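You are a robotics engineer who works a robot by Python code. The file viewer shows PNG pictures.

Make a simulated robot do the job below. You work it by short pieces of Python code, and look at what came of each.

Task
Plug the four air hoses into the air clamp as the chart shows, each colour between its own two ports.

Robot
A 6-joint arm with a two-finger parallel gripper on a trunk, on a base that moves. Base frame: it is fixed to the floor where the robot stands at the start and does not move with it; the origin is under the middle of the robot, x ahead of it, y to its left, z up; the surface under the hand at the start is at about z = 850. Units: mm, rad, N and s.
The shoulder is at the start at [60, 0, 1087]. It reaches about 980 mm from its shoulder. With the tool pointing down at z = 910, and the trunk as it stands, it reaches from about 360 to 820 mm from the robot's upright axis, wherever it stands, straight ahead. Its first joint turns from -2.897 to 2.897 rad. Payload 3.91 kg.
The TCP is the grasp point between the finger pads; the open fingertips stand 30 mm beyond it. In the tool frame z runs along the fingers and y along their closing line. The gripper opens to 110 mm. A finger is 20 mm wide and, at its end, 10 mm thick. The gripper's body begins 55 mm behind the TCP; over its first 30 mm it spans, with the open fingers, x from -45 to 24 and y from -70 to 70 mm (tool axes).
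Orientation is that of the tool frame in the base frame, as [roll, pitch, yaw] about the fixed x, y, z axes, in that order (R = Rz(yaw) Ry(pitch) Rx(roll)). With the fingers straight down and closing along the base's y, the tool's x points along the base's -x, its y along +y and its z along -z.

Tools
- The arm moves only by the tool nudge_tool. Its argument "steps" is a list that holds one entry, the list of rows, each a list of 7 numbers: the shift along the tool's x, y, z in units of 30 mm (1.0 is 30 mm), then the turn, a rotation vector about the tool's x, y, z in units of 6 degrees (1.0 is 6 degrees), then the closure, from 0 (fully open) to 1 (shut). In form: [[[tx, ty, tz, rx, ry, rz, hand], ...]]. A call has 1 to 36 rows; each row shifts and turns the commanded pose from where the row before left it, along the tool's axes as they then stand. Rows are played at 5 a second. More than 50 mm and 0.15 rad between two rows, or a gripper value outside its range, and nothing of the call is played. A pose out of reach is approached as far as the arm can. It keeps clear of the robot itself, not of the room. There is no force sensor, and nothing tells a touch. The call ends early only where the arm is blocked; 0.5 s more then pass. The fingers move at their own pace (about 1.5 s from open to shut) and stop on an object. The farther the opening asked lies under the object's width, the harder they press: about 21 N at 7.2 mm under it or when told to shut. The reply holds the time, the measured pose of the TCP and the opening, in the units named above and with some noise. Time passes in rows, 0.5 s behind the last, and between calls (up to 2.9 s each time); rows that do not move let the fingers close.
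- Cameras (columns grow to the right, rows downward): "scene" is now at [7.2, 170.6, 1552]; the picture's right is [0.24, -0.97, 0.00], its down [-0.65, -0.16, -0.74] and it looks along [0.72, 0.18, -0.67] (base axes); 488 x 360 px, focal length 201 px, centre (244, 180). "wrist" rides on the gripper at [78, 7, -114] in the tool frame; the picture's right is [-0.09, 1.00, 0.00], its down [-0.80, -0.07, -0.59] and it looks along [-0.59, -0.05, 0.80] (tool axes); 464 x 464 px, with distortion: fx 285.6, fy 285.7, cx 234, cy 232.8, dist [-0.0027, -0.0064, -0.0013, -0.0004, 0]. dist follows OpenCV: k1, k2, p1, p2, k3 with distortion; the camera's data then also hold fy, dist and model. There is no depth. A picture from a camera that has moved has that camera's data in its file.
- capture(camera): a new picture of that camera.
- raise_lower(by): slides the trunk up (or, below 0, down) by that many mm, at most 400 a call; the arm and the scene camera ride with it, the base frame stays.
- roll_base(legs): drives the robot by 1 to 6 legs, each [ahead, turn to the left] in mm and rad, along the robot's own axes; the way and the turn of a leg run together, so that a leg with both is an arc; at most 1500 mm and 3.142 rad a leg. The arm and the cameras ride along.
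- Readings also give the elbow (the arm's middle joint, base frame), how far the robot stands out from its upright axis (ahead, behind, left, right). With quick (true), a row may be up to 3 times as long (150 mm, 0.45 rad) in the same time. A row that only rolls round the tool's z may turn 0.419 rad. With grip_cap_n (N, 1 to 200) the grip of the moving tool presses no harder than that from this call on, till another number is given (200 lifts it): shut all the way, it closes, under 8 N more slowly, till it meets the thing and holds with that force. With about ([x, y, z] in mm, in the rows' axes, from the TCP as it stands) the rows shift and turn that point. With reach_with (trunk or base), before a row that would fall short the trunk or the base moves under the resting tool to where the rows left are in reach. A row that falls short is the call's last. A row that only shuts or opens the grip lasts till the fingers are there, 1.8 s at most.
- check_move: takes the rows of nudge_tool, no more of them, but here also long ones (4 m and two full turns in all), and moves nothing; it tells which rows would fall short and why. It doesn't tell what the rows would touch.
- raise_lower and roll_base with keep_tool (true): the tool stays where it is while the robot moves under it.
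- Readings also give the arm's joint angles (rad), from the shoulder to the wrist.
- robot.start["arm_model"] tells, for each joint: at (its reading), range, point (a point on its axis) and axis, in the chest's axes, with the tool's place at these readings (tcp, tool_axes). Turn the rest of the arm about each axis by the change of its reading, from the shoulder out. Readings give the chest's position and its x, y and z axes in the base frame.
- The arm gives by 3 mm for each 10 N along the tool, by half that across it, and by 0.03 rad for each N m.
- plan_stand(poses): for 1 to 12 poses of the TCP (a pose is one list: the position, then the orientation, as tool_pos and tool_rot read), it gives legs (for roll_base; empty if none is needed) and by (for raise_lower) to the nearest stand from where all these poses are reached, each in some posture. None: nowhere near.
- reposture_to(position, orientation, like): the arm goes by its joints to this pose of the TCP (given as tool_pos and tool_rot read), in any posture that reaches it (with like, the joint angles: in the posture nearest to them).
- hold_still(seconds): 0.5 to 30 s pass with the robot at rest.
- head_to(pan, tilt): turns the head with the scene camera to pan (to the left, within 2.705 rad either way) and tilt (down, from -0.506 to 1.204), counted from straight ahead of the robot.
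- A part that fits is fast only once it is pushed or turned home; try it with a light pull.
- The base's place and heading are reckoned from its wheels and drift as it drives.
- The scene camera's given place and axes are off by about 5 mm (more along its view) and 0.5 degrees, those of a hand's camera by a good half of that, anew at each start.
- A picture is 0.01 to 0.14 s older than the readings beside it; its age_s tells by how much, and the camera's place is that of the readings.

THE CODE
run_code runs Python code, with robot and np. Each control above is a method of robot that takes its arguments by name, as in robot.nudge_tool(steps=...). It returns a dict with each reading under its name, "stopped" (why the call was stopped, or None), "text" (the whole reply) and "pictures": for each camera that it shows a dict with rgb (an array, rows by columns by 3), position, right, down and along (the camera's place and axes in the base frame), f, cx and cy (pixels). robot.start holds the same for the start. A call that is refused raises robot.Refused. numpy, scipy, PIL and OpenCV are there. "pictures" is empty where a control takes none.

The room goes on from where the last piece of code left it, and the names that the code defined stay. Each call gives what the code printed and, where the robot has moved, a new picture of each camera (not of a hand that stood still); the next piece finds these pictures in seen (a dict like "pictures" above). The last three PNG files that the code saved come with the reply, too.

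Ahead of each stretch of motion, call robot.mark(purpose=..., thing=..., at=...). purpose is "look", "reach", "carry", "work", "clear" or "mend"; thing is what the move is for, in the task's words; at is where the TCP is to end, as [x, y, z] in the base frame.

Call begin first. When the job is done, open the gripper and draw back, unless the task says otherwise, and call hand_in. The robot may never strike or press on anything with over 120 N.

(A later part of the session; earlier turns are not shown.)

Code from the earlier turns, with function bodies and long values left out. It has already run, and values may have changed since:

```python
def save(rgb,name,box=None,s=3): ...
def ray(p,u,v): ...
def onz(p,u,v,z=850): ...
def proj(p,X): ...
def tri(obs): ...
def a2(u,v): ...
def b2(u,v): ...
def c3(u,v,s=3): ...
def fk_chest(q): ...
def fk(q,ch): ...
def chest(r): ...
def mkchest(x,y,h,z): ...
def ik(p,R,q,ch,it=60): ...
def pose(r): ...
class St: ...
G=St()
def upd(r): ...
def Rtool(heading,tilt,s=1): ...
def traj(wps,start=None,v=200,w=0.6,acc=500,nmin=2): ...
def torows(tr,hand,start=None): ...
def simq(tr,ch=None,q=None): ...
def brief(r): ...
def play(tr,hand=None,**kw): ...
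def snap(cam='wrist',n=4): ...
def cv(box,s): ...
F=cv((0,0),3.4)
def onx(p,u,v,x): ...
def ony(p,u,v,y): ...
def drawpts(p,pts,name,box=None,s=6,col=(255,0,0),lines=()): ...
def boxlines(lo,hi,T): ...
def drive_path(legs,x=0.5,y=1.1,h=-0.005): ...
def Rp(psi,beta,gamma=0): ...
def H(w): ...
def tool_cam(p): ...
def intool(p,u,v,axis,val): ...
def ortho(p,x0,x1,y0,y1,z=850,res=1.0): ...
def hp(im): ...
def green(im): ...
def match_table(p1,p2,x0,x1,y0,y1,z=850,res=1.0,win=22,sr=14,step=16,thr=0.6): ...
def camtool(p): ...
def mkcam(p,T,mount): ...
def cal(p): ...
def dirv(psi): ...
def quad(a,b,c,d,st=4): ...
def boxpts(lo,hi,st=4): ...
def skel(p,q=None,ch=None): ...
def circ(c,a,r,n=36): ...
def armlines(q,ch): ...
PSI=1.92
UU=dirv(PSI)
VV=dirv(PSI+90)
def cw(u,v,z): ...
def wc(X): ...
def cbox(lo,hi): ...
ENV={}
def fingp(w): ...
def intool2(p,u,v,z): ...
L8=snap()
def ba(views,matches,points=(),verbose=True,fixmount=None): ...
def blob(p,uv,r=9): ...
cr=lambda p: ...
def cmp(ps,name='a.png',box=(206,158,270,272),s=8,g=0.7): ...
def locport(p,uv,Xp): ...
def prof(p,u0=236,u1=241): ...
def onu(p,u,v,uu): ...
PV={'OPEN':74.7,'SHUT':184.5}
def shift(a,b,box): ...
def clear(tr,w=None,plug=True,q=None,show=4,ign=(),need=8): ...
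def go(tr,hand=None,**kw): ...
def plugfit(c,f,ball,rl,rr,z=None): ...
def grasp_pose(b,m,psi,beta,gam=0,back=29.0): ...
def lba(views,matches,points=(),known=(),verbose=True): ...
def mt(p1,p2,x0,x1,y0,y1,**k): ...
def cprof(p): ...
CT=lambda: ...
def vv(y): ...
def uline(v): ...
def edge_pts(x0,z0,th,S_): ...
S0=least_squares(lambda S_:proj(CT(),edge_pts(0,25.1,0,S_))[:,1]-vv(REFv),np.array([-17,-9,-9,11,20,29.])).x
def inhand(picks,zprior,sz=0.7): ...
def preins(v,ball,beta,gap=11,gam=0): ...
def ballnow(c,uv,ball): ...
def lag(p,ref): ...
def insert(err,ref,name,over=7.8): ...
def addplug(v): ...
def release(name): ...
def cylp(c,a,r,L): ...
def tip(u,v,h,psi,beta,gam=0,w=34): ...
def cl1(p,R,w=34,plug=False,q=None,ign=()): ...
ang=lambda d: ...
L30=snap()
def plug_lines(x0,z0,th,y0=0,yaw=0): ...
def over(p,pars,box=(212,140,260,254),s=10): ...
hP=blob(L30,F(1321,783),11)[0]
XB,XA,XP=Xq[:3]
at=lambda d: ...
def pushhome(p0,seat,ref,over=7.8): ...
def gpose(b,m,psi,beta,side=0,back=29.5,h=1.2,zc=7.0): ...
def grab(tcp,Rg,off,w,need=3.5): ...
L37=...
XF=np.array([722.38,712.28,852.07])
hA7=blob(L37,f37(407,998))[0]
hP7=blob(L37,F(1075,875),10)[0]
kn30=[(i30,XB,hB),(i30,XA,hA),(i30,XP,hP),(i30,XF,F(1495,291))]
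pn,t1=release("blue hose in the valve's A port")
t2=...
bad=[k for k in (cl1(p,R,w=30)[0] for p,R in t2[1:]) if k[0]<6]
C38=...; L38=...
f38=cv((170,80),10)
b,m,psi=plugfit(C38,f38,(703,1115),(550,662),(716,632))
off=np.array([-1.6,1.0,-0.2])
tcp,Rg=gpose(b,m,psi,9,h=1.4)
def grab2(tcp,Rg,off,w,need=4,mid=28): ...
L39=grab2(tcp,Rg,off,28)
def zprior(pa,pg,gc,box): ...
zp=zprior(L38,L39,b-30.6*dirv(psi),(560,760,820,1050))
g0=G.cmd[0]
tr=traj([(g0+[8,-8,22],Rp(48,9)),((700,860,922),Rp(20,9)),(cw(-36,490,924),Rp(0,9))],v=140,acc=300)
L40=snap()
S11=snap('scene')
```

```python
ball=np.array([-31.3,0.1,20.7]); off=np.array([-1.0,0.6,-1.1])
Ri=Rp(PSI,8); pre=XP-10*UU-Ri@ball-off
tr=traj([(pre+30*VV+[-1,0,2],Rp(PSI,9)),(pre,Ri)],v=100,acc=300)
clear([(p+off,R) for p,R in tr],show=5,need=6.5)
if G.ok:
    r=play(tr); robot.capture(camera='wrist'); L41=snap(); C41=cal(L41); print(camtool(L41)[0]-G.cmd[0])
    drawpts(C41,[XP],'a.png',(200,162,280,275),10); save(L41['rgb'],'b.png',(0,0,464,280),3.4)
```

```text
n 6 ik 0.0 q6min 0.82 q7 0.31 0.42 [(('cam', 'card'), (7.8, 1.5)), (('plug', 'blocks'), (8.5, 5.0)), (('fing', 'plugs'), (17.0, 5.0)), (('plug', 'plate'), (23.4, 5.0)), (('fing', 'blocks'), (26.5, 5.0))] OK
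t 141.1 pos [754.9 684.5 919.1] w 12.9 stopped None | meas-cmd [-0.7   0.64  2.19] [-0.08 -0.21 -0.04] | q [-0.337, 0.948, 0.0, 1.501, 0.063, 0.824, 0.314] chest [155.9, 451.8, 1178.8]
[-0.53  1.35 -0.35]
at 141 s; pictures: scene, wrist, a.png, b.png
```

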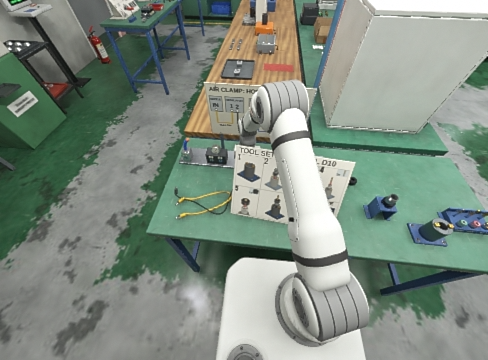

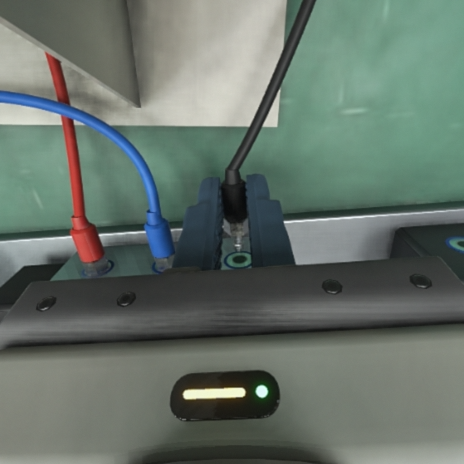

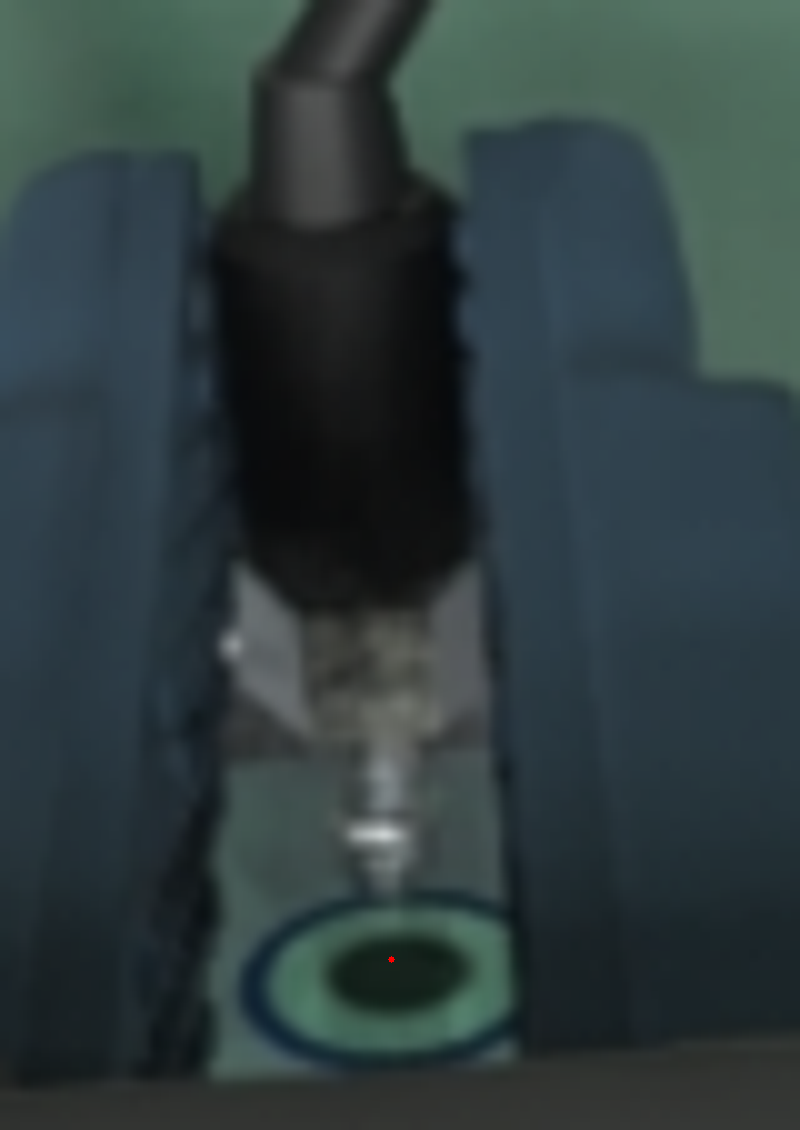

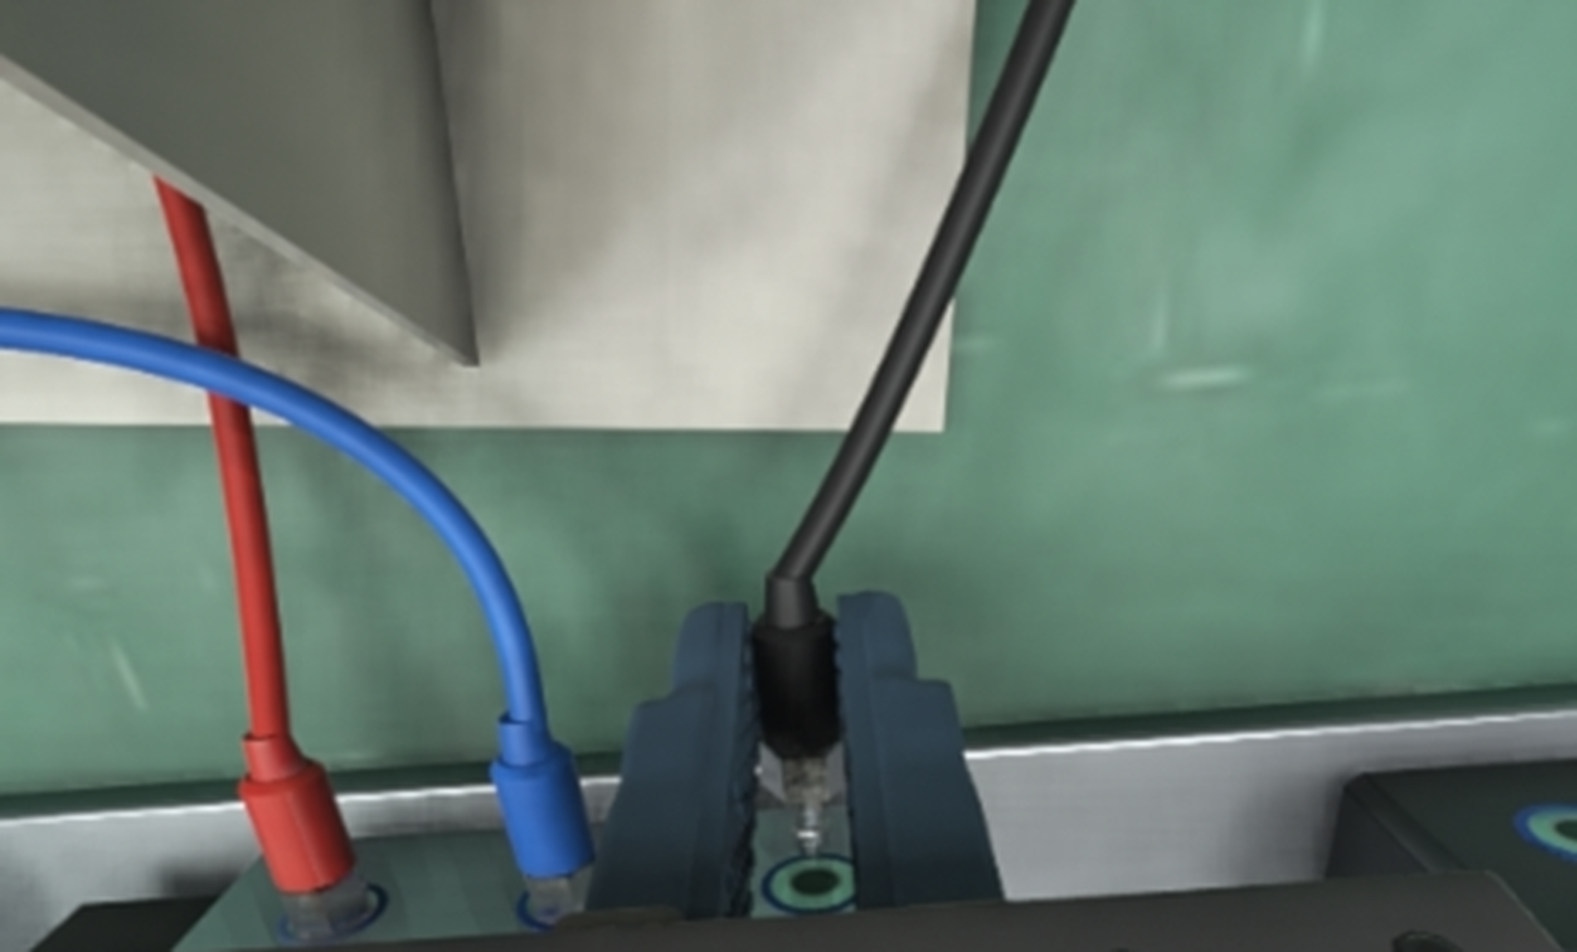

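```python
import inspect
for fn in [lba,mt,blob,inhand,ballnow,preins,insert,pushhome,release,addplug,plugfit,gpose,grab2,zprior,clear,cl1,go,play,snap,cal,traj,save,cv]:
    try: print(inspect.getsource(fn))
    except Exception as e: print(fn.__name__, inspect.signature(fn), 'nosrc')
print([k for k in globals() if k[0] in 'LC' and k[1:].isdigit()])
print(kn30 if 'kn30' in globals() else None)
save(L41['rgb'],'a.png',(0,0,464,464),3.4)
```

```text
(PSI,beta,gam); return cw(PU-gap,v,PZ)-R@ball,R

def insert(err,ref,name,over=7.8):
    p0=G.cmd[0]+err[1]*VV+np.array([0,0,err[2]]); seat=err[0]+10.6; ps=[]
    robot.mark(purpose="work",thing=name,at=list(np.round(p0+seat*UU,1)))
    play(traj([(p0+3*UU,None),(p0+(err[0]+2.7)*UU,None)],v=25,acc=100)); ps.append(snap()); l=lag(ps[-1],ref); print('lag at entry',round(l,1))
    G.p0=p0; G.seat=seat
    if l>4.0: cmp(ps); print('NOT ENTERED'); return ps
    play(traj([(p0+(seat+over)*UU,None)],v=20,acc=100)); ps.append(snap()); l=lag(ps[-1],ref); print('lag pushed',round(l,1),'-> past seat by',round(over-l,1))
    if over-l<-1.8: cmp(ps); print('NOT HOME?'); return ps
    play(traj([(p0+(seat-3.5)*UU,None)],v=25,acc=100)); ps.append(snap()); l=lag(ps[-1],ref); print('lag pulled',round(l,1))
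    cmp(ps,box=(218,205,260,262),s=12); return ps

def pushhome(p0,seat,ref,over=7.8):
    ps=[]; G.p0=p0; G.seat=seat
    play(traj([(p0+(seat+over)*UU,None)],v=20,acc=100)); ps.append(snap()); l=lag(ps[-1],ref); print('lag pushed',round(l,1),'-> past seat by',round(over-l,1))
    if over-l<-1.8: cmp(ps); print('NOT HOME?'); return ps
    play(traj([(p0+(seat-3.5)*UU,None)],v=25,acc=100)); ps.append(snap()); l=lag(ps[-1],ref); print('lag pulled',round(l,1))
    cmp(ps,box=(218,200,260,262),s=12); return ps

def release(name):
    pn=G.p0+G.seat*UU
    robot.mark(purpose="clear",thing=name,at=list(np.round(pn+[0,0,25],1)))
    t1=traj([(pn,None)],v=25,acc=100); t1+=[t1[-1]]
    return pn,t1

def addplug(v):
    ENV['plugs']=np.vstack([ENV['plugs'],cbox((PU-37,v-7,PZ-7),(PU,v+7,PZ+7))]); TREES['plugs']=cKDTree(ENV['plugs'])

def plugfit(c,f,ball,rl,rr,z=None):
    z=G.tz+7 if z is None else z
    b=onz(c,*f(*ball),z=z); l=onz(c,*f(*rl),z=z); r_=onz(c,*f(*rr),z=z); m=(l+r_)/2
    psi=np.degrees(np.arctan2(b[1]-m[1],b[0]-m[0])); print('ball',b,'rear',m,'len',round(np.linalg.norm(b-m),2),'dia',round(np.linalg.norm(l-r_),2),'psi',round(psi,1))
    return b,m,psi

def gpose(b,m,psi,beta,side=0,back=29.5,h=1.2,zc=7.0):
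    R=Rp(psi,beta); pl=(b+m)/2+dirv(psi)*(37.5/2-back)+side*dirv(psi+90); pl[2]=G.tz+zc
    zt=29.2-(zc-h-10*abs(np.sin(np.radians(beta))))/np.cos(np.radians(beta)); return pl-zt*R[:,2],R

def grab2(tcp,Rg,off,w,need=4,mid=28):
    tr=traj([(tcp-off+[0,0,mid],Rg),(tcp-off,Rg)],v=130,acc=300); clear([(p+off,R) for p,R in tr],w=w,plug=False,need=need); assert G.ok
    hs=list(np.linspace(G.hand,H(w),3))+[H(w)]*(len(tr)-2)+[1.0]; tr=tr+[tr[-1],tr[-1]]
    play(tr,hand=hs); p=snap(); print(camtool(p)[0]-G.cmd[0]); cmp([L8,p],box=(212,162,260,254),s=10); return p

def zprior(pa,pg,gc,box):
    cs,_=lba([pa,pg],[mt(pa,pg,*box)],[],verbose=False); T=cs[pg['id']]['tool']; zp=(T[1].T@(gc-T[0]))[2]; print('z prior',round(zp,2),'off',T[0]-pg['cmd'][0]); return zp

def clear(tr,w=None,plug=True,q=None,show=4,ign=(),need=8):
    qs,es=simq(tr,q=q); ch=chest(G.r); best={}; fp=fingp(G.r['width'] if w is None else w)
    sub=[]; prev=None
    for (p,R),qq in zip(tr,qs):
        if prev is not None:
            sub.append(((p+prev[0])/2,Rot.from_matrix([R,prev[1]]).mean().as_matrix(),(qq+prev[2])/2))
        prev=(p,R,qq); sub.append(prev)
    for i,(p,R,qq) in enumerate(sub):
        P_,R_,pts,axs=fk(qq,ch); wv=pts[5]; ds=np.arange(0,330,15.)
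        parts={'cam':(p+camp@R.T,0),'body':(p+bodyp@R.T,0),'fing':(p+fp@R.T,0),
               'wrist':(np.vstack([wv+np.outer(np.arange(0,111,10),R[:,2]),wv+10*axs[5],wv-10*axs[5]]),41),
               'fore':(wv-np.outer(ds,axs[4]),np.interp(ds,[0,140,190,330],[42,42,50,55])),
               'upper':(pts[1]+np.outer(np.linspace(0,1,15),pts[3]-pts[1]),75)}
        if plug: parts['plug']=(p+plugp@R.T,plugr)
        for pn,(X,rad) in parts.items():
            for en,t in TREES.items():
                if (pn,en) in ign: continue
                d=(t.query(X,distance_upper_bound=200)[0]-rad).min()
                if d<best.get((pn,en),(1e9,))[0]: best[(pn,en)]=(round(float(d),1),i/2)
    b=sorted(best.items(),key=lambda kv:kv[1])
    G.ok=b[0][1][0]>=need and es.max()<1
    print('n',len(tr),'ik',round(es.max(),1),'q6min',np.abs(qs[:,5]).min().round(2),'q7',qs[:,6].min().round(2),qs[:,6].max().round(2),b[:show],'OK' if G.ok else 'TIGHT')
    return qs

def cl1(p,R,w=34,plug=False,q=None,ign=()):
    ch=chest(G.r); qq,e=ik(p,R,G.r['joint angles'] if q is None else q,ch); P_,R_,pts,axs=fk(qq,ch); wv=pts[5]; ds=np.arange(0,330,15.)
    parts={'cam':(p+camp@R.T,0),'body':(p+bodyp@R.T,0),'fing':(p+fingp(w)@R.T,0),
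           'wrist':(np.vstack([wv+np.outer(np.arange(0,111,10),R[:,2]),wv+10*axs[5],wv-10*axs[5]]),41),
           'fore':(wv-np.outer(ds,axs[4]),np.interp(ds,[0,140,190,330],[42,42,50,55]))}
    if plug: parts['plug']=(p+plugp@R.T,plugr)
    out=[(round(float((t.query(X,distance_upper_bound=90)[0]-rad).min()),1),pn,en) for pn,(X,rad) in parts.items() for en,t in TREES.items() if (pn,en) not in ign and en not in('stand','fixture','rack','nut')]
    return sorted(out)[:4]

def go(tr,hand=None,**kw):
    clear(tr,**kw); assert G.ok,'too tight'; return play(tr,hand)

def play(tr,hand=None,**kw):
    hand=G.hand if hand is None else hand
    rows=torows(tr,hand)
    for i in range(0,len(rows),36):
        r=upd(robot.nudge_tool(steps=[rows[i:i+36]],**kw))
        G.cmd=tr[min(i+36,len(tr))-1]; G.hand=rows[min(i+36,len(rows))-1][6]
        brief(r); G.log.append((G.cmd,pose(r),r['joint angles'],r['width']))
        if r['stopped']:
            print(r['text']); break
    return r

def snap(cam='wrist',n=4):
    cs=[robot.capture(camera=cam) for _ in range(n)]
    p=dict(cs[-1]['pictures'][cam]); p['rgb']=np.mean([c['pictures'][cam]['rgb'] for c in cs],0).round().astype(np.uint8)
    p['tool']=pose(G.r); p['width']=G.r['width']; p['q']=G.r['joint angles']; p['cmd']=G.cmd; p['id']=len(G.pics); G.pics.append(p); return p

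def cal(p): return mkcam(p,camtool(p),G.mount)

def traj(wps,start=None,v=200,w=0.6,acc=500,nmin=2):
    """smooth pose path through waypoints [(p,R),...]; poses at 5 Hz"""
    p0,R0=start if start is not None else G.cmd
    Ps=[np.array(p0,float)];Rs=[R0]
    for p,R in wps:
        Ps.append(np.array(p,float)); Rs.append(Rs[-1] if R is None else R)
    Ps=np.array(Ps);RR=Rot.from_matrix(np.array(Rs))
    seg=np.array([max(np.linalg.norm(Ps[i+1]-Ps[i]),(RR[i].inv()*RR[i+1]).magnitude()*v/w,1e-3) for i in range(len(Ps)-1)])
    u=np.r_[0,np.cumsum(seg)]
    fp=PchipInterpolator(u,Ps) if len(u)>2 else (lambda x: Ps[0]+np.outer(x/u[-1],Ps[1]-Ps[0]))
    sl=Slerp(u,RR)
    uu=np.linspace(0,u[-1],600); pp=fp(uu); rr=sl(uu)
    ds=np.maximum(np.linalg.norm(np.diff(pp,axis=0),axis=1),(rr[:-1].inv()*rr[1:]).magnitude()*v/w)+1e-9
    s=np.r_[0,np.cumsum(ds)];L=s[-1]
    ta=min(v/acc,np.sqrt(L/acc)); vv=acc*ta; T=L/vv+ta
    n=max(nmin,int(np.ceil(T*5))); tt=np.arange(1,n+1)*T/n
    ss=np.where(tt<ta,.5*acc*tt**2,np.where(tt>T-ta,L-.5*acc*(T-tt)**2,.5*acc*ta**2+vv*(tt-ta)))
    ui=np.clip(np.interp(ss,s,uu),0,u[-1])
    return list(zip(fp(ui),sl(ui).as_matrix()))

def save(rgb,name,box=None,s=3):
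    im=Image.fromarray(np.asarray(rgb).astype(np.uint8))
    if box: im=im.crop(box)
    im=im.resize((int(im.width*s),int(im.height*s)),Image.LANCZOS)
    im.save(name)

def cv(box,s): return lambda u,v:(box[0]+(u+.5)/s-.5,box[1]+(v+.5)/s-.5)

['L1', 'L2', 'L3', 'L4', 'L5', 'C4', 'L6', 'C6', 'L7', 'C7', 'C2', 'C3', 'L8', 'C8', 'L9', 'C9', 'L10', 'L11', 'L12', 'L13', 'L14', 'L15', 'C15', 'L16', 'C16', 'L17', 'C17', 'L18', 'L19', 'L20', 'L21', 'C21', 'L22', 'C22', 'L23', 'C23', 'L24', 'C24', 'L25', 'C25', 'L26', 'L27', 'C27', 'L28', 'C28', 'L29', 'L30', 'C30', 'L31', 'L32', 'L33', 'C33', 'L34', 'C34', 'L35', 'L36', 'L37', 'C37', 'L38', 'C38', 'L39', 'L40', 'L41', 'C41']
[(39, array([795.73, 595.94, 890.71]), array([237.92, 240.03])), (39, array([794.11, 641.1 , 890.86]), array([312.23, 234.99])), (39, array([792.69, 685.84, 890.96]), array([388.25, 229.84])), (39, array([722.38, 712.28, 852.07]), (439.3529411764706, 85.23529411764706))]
at 141 s; pictures: a.png
```

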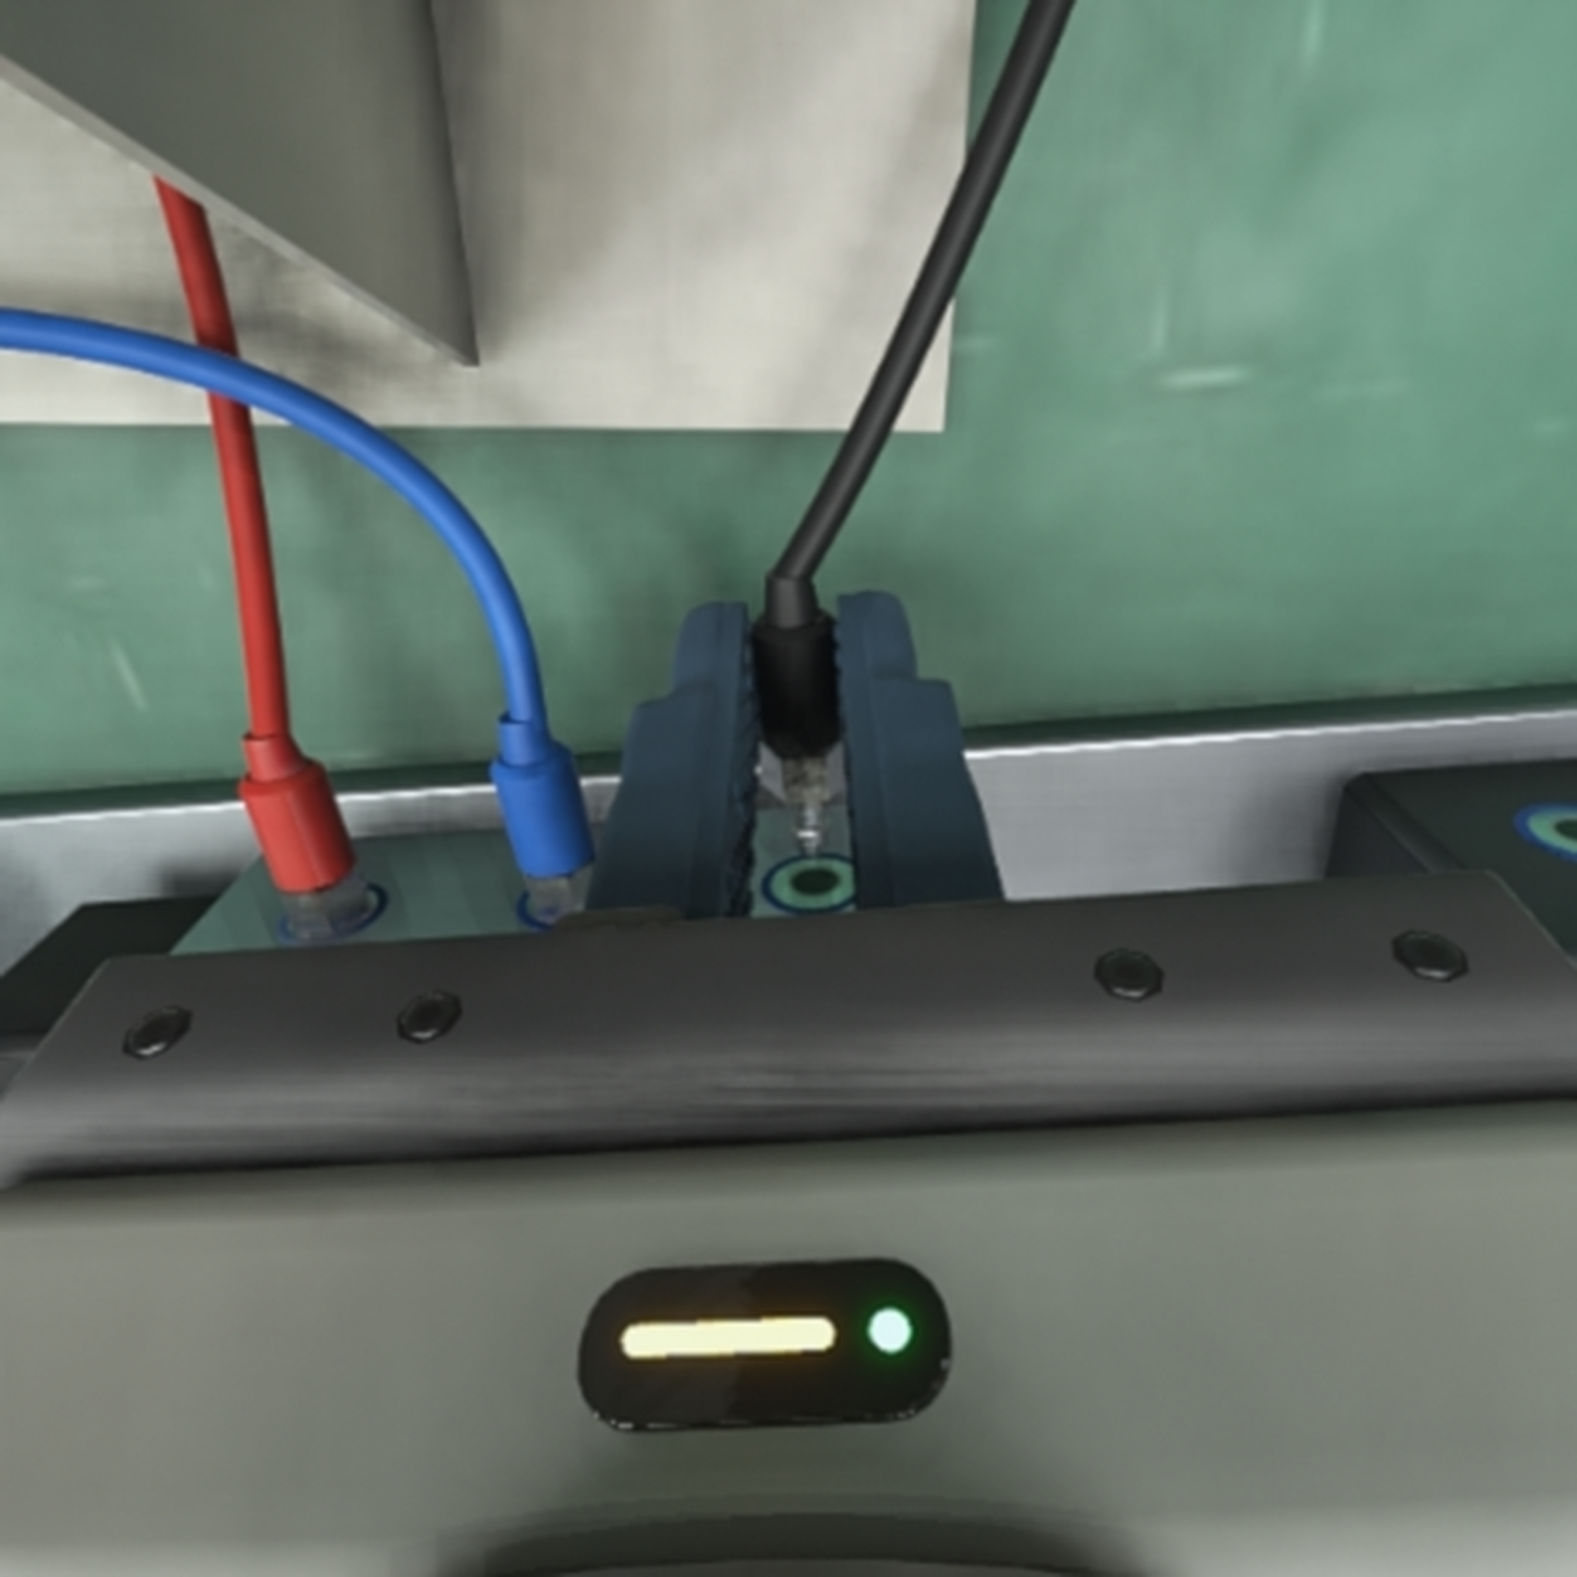

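```python
hP=blob(L41,f41(398,973)); print(hP)
knP=[(L41['id'],XP,hP[0]),(L41['id'],XF,F(943,431))]
for ref_,kn in [(L30,kn30),(L37,[(L37['id'],XA,hA7),(L37['id'],XP,hP7),(L37['id'],XF,F(1226,408))])]:
    try:
        cs,_=lba([ref_,L41],[mt(ref_,L41,715,790,560,800,step=10,win=16)],[],known=kn+knP)
        c=cs[L41['id']]; T=c['tool']; bt=ballnow(c,f41(378,838),ball); err=wc(XP)-wc(T[0]+T[1]@bt); print('bt',bt,'err',err, proj(c,XP)-hP[0],proj(c,XF)-F(943,431))
    except Exception as e: print('x',e)
print(inhand([80,228,268,607,738,897],24.2))
save(L41['rgb'],'a.png',(200,162,280,274),10)
```

```text
Traceback (most recent call last):
  File "code93", line 1, in <module>
    hP=blob(L41,f41(398,973)); print(hP)
                ^^^
NameError: name 'f41' is not defined
at 141 s; pictures: none, as the robot has not moved
```

```python
f41=cv((200,162),10)
hP=blob(L41,f41(398,973)); print(hP)
knP=[(L41['id'],XP,hP[0]),(L41['id'],XF,F(943,431))]
for ref_,kn in [(L30,kn30),(L37,[(L37['id'],XA,hA7),(L37['id'],XP,hP7),(L37['id'],XF,F(1226,408))])]:
    try:
        cs,_=lba([ref_,L41],[mt(ref_,L41,715,790,560,800,step=10,win=16)],[],known=kn+knP)
        c=cs[L41['id']]; T=c['tool']; bt=ballnow(c,f41(378,838),ball); err=wc(XP)-wc(T[0]+T[1]@bt); print('bt',bt,'err',err, proj(c,XP)-hP[0],proj(c,XF)-F(943,431))
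    except Exception as e: print('x',e)
print(inhand([80,228,268,607,738,897],24.2))
save(L41['rgb'],'a.png',(200,162,280,274),10)
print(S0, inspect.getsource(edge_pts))
```

```text
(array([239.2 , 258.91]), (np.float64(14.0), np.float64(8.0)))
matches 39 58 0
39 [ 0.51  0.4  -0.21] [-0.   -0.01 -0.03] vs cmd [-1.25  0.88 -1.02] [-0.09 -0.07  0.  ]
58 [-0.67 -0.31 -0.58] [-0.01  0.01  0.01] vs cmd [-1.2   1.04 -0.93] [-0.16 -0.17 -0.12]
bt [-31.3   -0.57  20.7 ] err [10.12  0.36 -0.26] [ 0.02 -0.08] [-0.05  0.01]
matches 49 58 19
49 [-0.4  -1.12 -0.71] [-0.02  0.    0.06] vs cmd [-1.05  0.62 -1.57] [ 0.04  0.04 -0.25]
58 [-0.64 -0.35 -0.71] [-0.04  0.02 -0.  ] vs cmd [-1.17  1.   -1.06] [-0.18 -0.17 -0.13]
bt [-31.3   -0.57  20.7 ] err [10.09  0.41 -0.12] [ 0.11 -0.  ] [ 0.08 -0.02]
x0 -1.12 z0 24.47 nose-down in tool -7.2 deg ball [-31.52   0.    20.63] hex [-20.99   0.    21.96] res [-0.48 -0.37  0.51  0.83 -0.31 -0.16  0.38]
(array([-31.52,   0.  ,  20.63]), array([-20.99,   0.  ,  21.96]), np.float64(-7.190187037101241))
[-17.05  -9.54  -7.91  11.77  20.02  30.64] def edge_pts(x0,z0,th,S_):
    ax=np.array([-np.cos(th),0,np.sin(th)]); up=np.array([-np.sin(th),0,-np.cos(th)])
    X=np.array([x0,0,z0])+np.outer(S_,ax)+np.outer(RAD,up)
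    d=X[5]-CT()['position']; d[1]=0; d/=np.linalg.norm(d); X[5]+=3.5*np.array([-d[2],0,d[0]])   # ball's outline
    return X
at 141 s; pictures: a.png
```

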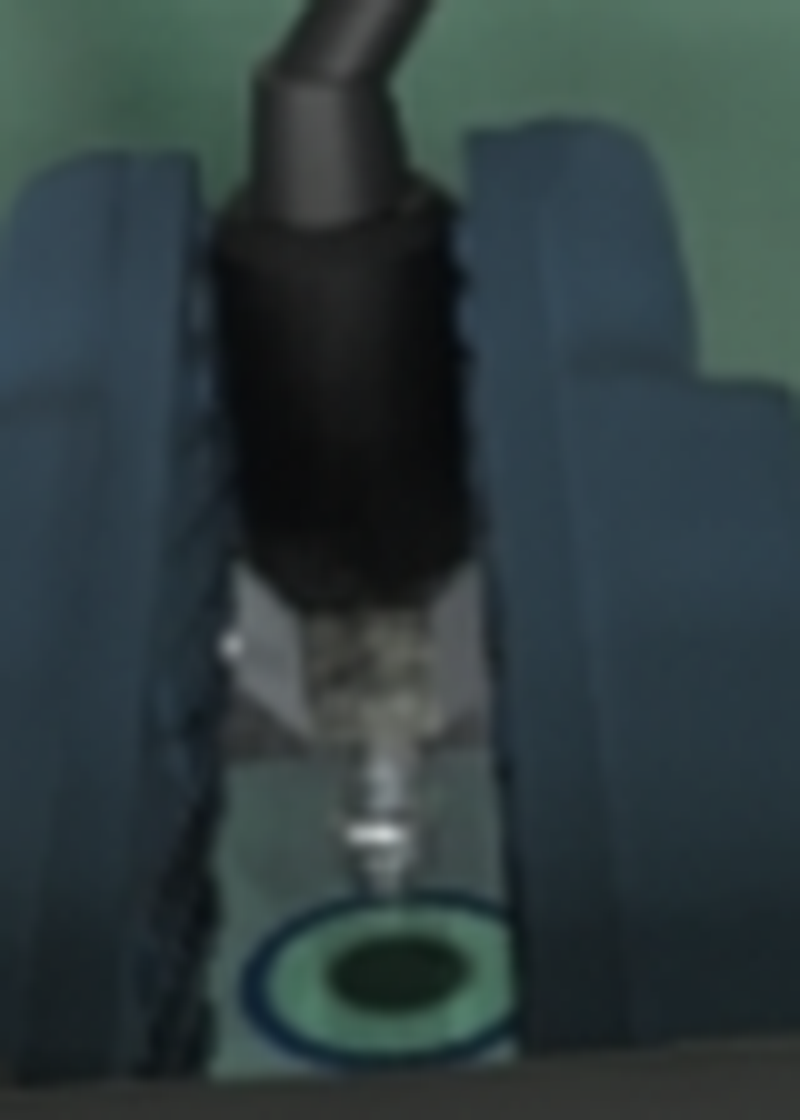

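```python
err=np.array([10.1,0.38,-0.2])
ps=insert(err,T[0]-L41['cmd'][0],"black hose into the valve's P port")
```

```text
t 142.5 pos [766.8 685.  917. ] w 12.9 stopped None | meas-cmd [-1.58  0.33  0.29] [-0.33  0.24 -0.12] | q [-0.33, 0.972, 0.0, 1.445, 0.059, 0.86, 0.311] chest [155.5, 451.6, 1178.8]
lag at entry 1.9
t 143.7 pos [775.5 685.8 918.7] w 12.9 stopped None | meas-cmd [-8.57  0.61  1.99] [-0.34  0.7  -0.06] | q [-0.323, 1.0, 0.0, 1.389, 0.059, 0.902, 0.304] chest [154.7, 451.5, 1179.2]
lag pushed 8.8 -> past seat by -1.0
t 144.7 pos [775.  685.8 918.2] w 12.9 stopped None | meas-cmd [2.23 0.98 1.49] [-0.19 -0.5  -0.2 ] | q [-0.326, 0.981, 0.0, 1.422, 0.056, 0.862, 0.311] chest [157.6, 450.9, 1177.3]
lag pulled -3.3
at 145 s; pictures: scene, wrist, a.png
```

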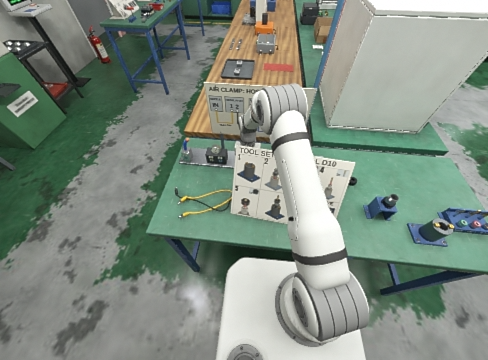

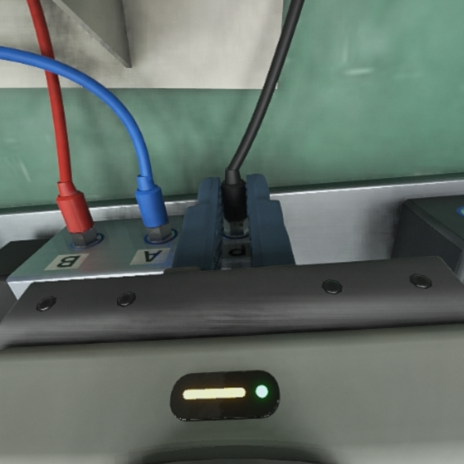

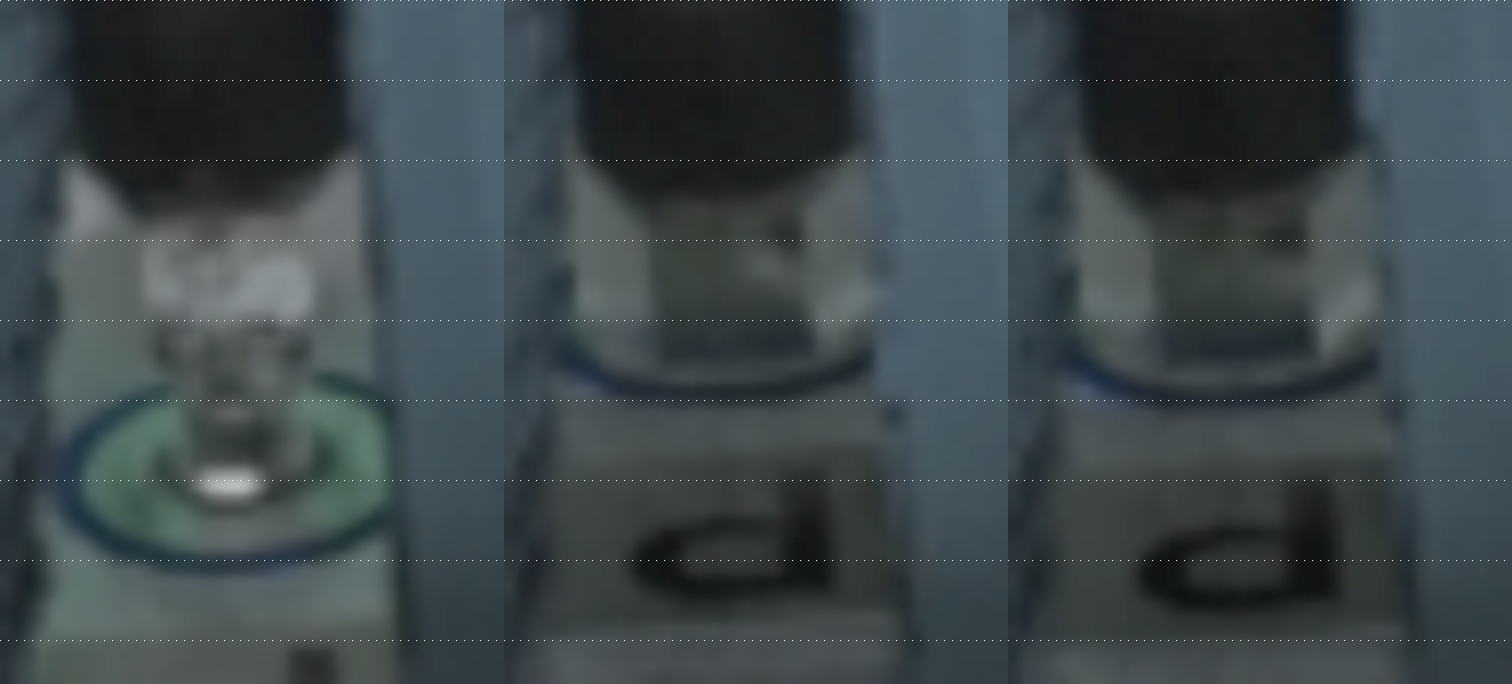

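```python
addplug(PV['P'])
S42=snap('scene',8); save(S42['rgb'],'a.png',(150,130,270,240),12)
save(L38['rgb'],'b.png',(0,0,464,300),3.4)
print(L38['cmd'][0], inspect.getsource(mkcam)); print([ (k,ENV[k].min(0).round(),ENV[k].max(0).round()) for k in ENV])
```

```text
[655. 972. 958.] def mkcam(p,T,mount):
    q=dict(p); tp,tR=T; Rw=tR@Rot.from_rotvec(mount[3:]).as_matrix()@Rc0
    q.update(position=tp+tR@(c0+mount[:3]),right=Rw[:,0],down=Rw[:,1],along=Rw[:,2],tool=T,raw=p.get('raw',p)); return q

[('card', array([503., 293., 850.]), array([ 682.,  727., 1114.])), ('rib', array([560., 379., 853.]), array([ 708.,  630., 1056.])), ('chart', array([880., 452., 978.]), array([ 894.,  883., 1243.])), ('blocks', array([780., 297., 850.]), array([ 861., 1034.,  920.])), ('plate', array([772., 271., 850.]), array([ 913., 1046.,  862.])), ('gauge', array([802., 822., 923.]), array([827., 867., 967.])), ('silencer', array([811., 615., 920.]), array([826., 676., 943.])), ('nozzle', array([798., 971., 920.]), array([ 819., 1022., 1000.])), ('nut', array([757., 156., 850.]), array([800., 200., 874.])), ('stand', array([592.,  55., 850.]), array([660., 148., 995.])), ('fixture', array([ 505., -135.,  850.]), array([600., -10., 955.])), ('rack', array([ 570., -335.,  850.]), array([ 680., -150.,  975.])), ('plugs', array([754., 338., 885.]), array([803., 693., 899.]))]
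at 145 s; pictures: a.png, b.png
```

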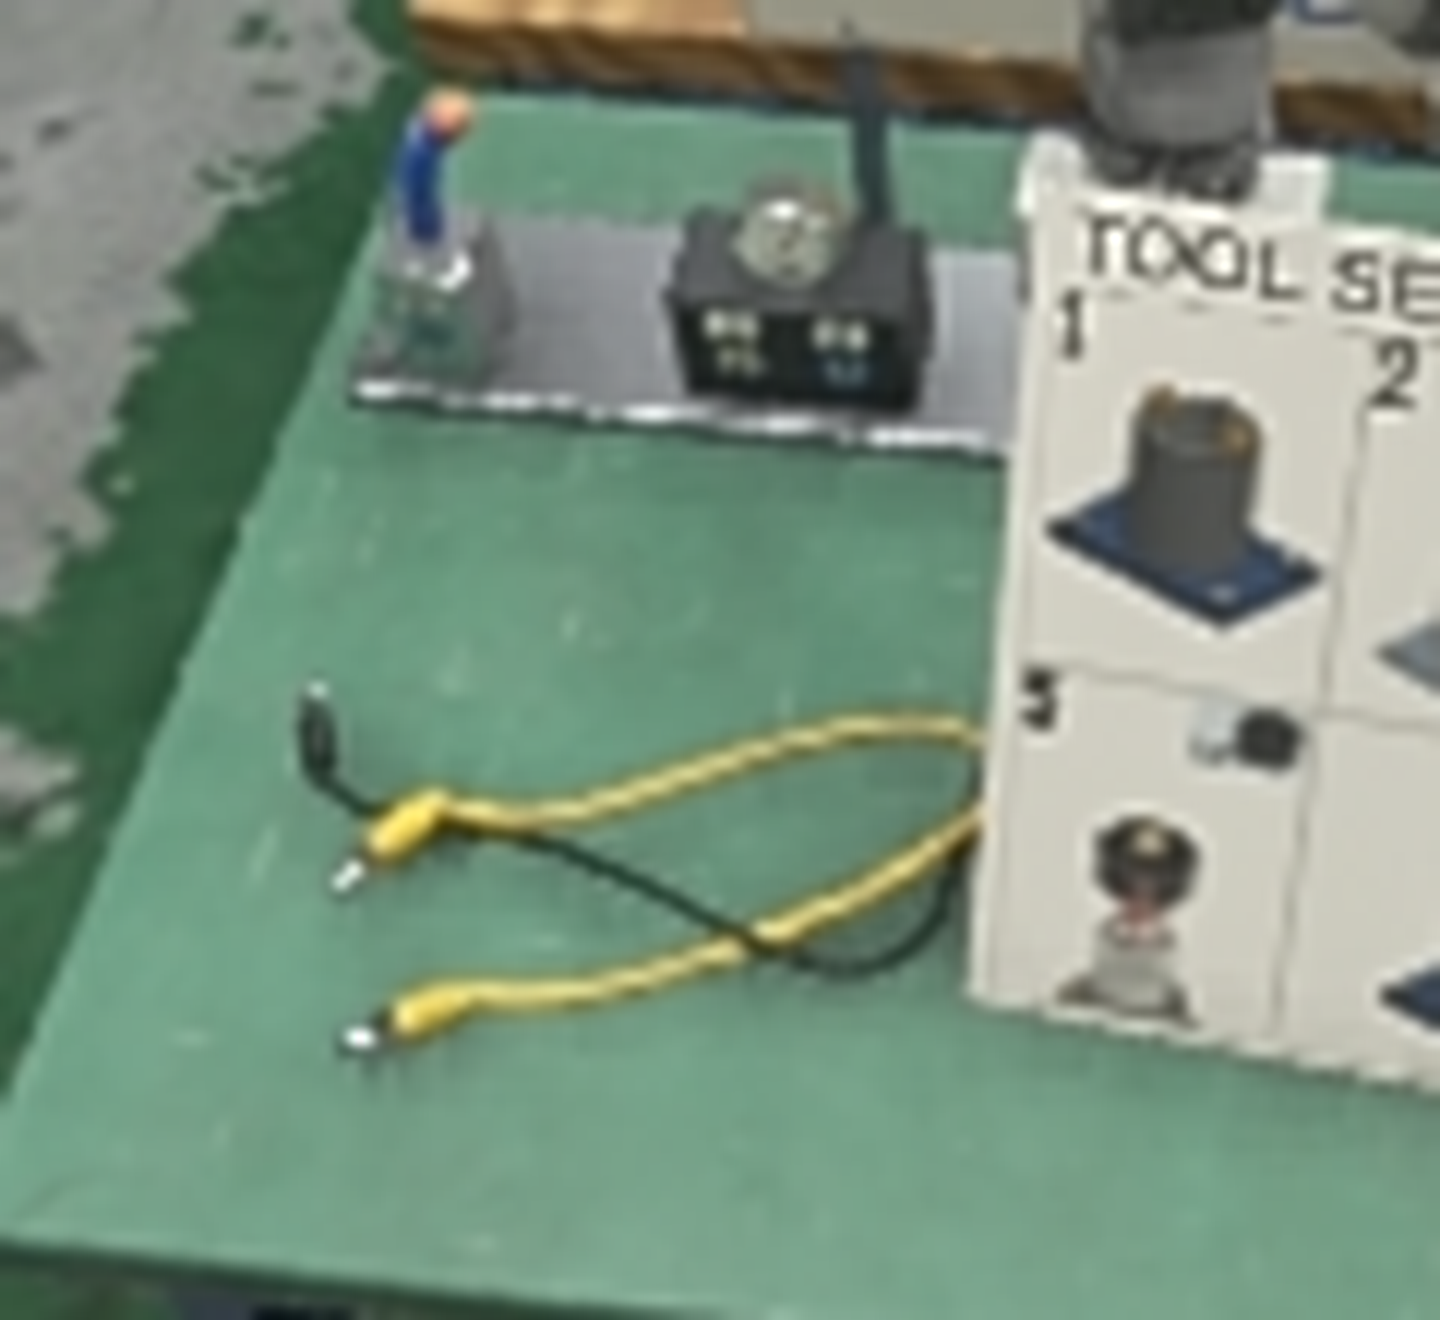

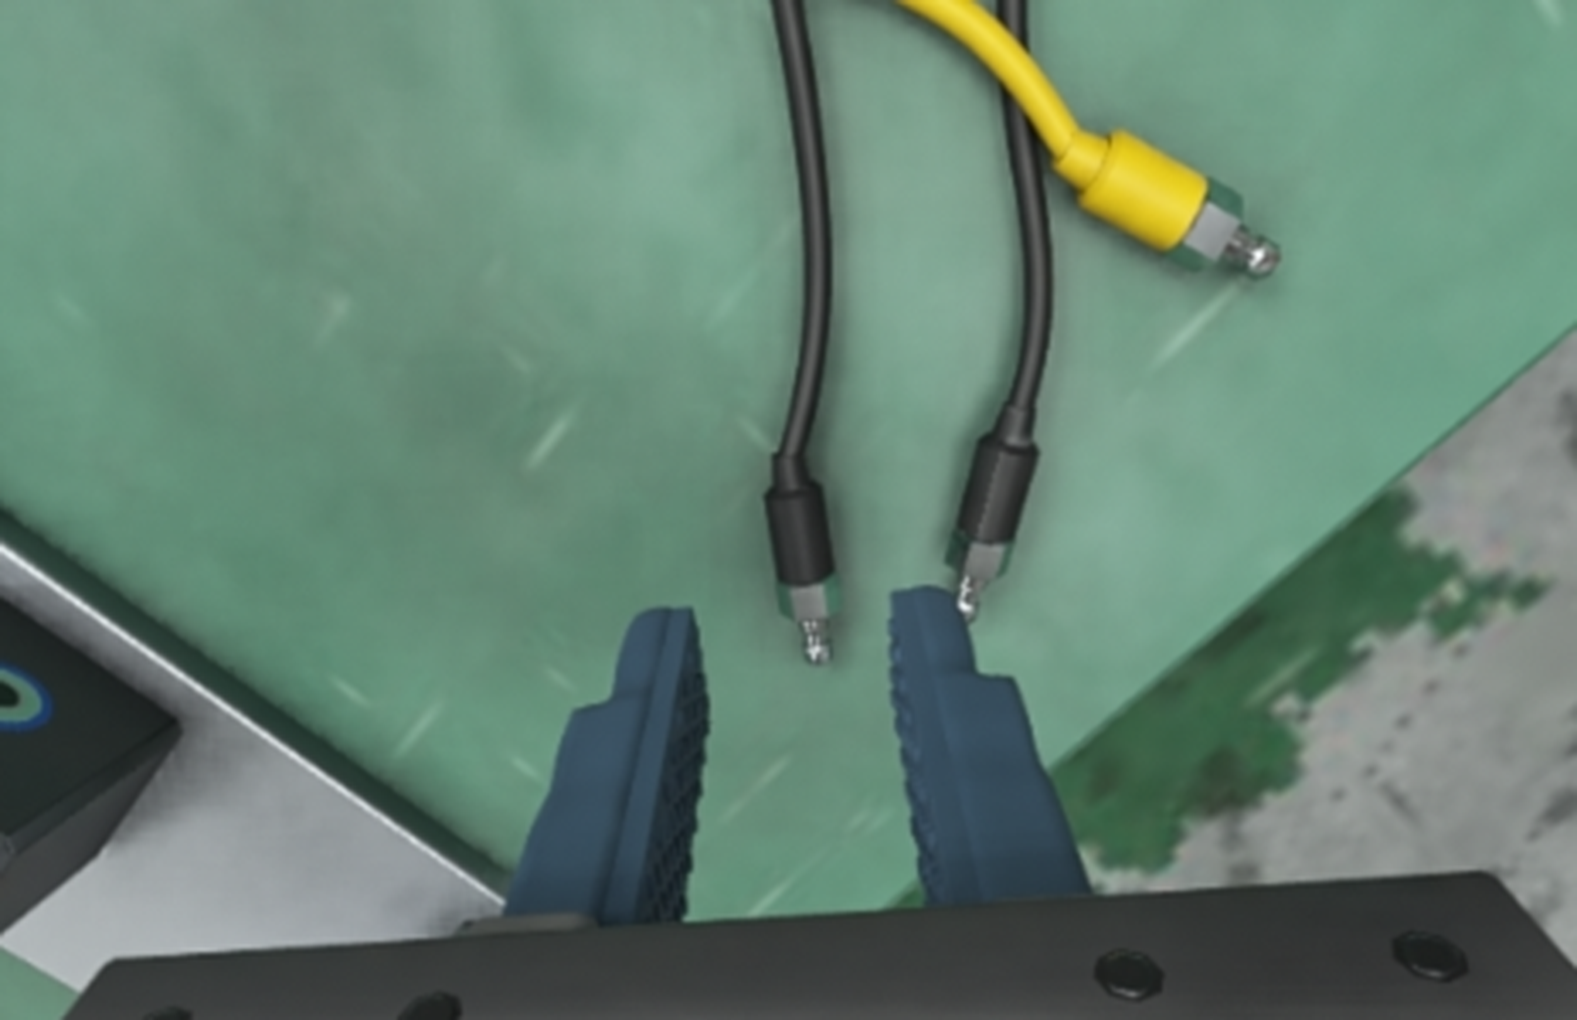

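```python
f=cv((150,130),12)
for nm,uv in dict(ball=(317,690),rear=(318,775),y1ball=(343,880),y1rear=(432,808),y2ball=(352,1038),y2rear=(455,1003),cross=(760,945),bu=(850,970),ybend=(975,760)).items(): print(nm,onz(S42,*f(*uv),z=G.tz+7))
for nm,uv in dict(R2=(843,372),R1=(738,360),IN=(430,337)).items(): print(nm,wc(onu(S42,*f(*uv),7.5)))
def ballof(beta,back=29.5,zt=24.5):
    ax=np.array([-np.cos(np.radians(-beta)),0,np.sin(np.radians(-beta))]); return np.array([0,0,zt])+back*ax
print(ballof(8))
for v in (550,594.6,740):
  for be in (0,-8,-15,-22):
    p,R=preins(v,ballof(be),be,gap=-12); print(v,be,cl1(p,R,w=30,ign=[('fing','plugs')]))
```

```text
ball [ 625.58 1003.91  856.44]
rear [588.14 989.72 856.44]
y1ball [545.74 964.49 856.44]
y1rear [580.65 942.19 856.44]
y2ball [484.96 939.2  856.44]
y2rear [503.69 907.69 856.44]
cross [542.96 806.14 856.44]
bu [538.05 771.73 856.44]
ybend [632.96 744.57 856.44]
R2 [  7.5  556.99 892.84]
R1 [  7.5  600.68 894.37]
IN [  7.5  731.64 891.3 ]
[-29.21   0.    20.39]
550 0 [(7.8, 'fing', 'blocks'), (10.6, 'body', 'gauge'), (17.7, 'wrist', 'gauge'), (23.8, 'fing', 'gauge')]
550 -8 [(7.1, 'fing', 'blocks'), (22.1, 'body', 'gauge'), (25.8, 'fing', 'plate'), (27.8, 'fing', 'gauge')]
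550 -15 [(6.8, 'fing', 'blocks'), (26.4, 'fing', 'plate'), (29.5, 'body', 'gauge'), (30.7, 'fing', 'gauge')]
550 -22 [(6.4, 'fing', 'blocks'), (26.4, 'fing', 'plate'), (33.1, 'fing', 'gauge'), (38.3, 'body', 'gauge')]
594.6 0 [(7.8, 'fing', 'blocks'), (10.6, 'body', 'gauge'), (17.6, 'wrist', 'gauge'), (23.8, 'fing', 'gauge')]
594.6 -8 [(7.1, 'fing', 'blocks'), (22.1, 'body', 'gauge'), (25.8, 'fing', 'plate'), (27.7, 'wrist', 'gauge')]
594.6 -15 [(6.8, 'fing', 'blocks'), (26.4, 'fing', 'plate'), (29.5, 'body', 'gauge'), (30.7, 'fing', 'gauge')]
594.6 -22 [(6.4, 'fing', 'blocks'), (26.4, 'fing', 'plate'), (33.1, 'fing', 'gauge'), (38.3, 'body', 'gauge')]
740 0 [(0.8, 'body', 'nozzle'), (2.2, 'wrist', 'nozzle'), (7.8, 'fing', 'blocks'), (24.7, 'fing', 'plate')]
740 -8 [(3.4, 'body', 'nozzle'), (7.1, 'fing', 'blocks'), (11.4, 'wrist', 'nozzle'), (25.8, 'fing', 'plate')]
740 -15 [(6.8, 'fing', 'blocks'), (15.3, 'body', 'nozzle'), (25.1, 'wrist', 'nozzle'), (26.4, 'fing', 'plate')]
740 -22 [(6.4, 'fing', 'blocks'), (26.4, 'fing', 'plate'), (27.7, 'body', 'nozzle'), (32.8, 'fing', 'nozzle')]
at 145 s; pictures: none, as the robot has not moved
```

```python
pn,t1=release("black hose's plug in P")
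Rn=G.cmd[1]
hov=np.array([597,992,952.])
tr=traj([(pn+[-2,1,26],Rp(PSI+2,10,3)),(cw(-22,440,945),Rp(6,12,4)),(cw(-28,520,962),Rp(9,10,4)),(cw(-85,630,968),Rp(15,0)),(hov,Rp(21,-8))],start=(pn,Rn),v=220,acc=450)
clear(t1+tr,w=30,plug=False,ign=[('fing','plugs')],need=7); assert G.ok
play(t1,hand=[1.0]*(len(t1)-1)+[H(30)])
robot.mark(purpose="reach",thing="black hose's second plug",at=[596,992,881])
play(tr,hand=H(30))
L42=snap(); C42=cal(L42); save(L42['rgb'],'a.png',(0,0,464,300),3.4)
```

```text
n 15 ik 0.0 q6min 0.69 q7 0.3 0.71 [(('fing', 'blocks'), (5.2, 2.0)), (('cam', 'card'), (6.0, 5.0)), (('fing', 'silencer'), (20.7, 2.0)), (('fing', 'plate'), (24.2, 1.0))] TIGHT
Traceback (most recent call last):
  File "code98", line 5, in <module>
    clear(t1+tr,w=30,plug=False,ign=[('fing','plugs')],need=7); assert G.ok
                                                                       ^^^^
AssertionError
at 145 s; pictures: none, as the robot has not moved
```

```python
tr=traj([(pn+[-0.5,1,26],Rp(PSI+2,12,3)),(cw(-18,445,945),Rp(6,14,4)),(cw(-24,520,962),Rp(9,11,4)),(cw(-85,630,968),Rp(15,0)),(hov,Rp(21,-8))],start=(pn,Rn),v=220,acc=450)
clear(t1+tr,w=30,plug=False,ign=[('fing','plugs'),('fing','blocks')],need=8); assert G.ok
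print([cl1(p,R,w=30,ign=[('fing','plugs')])[0] for p,R in (t1[-1:]+tr[:5])])
play(t1,hand=[1.0]*(len(t1)-1)+[H(30)])
robot.mark(purpose="reach",thing="black hose's second plug",at=[596,992,881])
play(tr,hand=H(30))
L42=snap(); C42=cal(L42); save(L42['rgb'],'a.png',(0,0,464,300),3.4)
```

```text
n 15 ik 0.0 q6min 0.69 q7 0.3 0.71 [(('cam', 'card'), (13.8, 5.0)), (('fing', 'silencer'), (20.7, 2.0)), (('fing', 'plate'), (24.2, 1.0)), (('wrist', 'chart'), (24.2, 4.0))] OK
[(5.2, 'fing', 'blocks'), (6.1, 'fing', 'blocks'), (10.0, 'fing', 'blocks'), (13.8, 'cam', 'card'), (28.1, 'fing', 'blocks'), (30.6, 'fing', 'blocks')]
t 145.7 pos [775.2 686.  919. ] w 29.7 stopped None | meas-cmd [-1.07  1.07  2.29] [-0.19 -0.5  -0.2 ] | q [-0.326, 0.984, 0.0, 1.417, 0.056, 0.867, 0.311] chest [156.7, 451.8, 1177.9]
t 148.6 pos [596.4 993.4 951.2] w 29.7 stopped None | meas-cmd [-0.6  1.4 -0.8] [ 0.12 -0.22 -0.11] | q [-0.93, 0.935, 0.0, 1.407, -0.131, 0.688, 0.714] chest [156.4, 451.7, 1177.9]
at 149 s; pictures: scene, wrist, a.png
```

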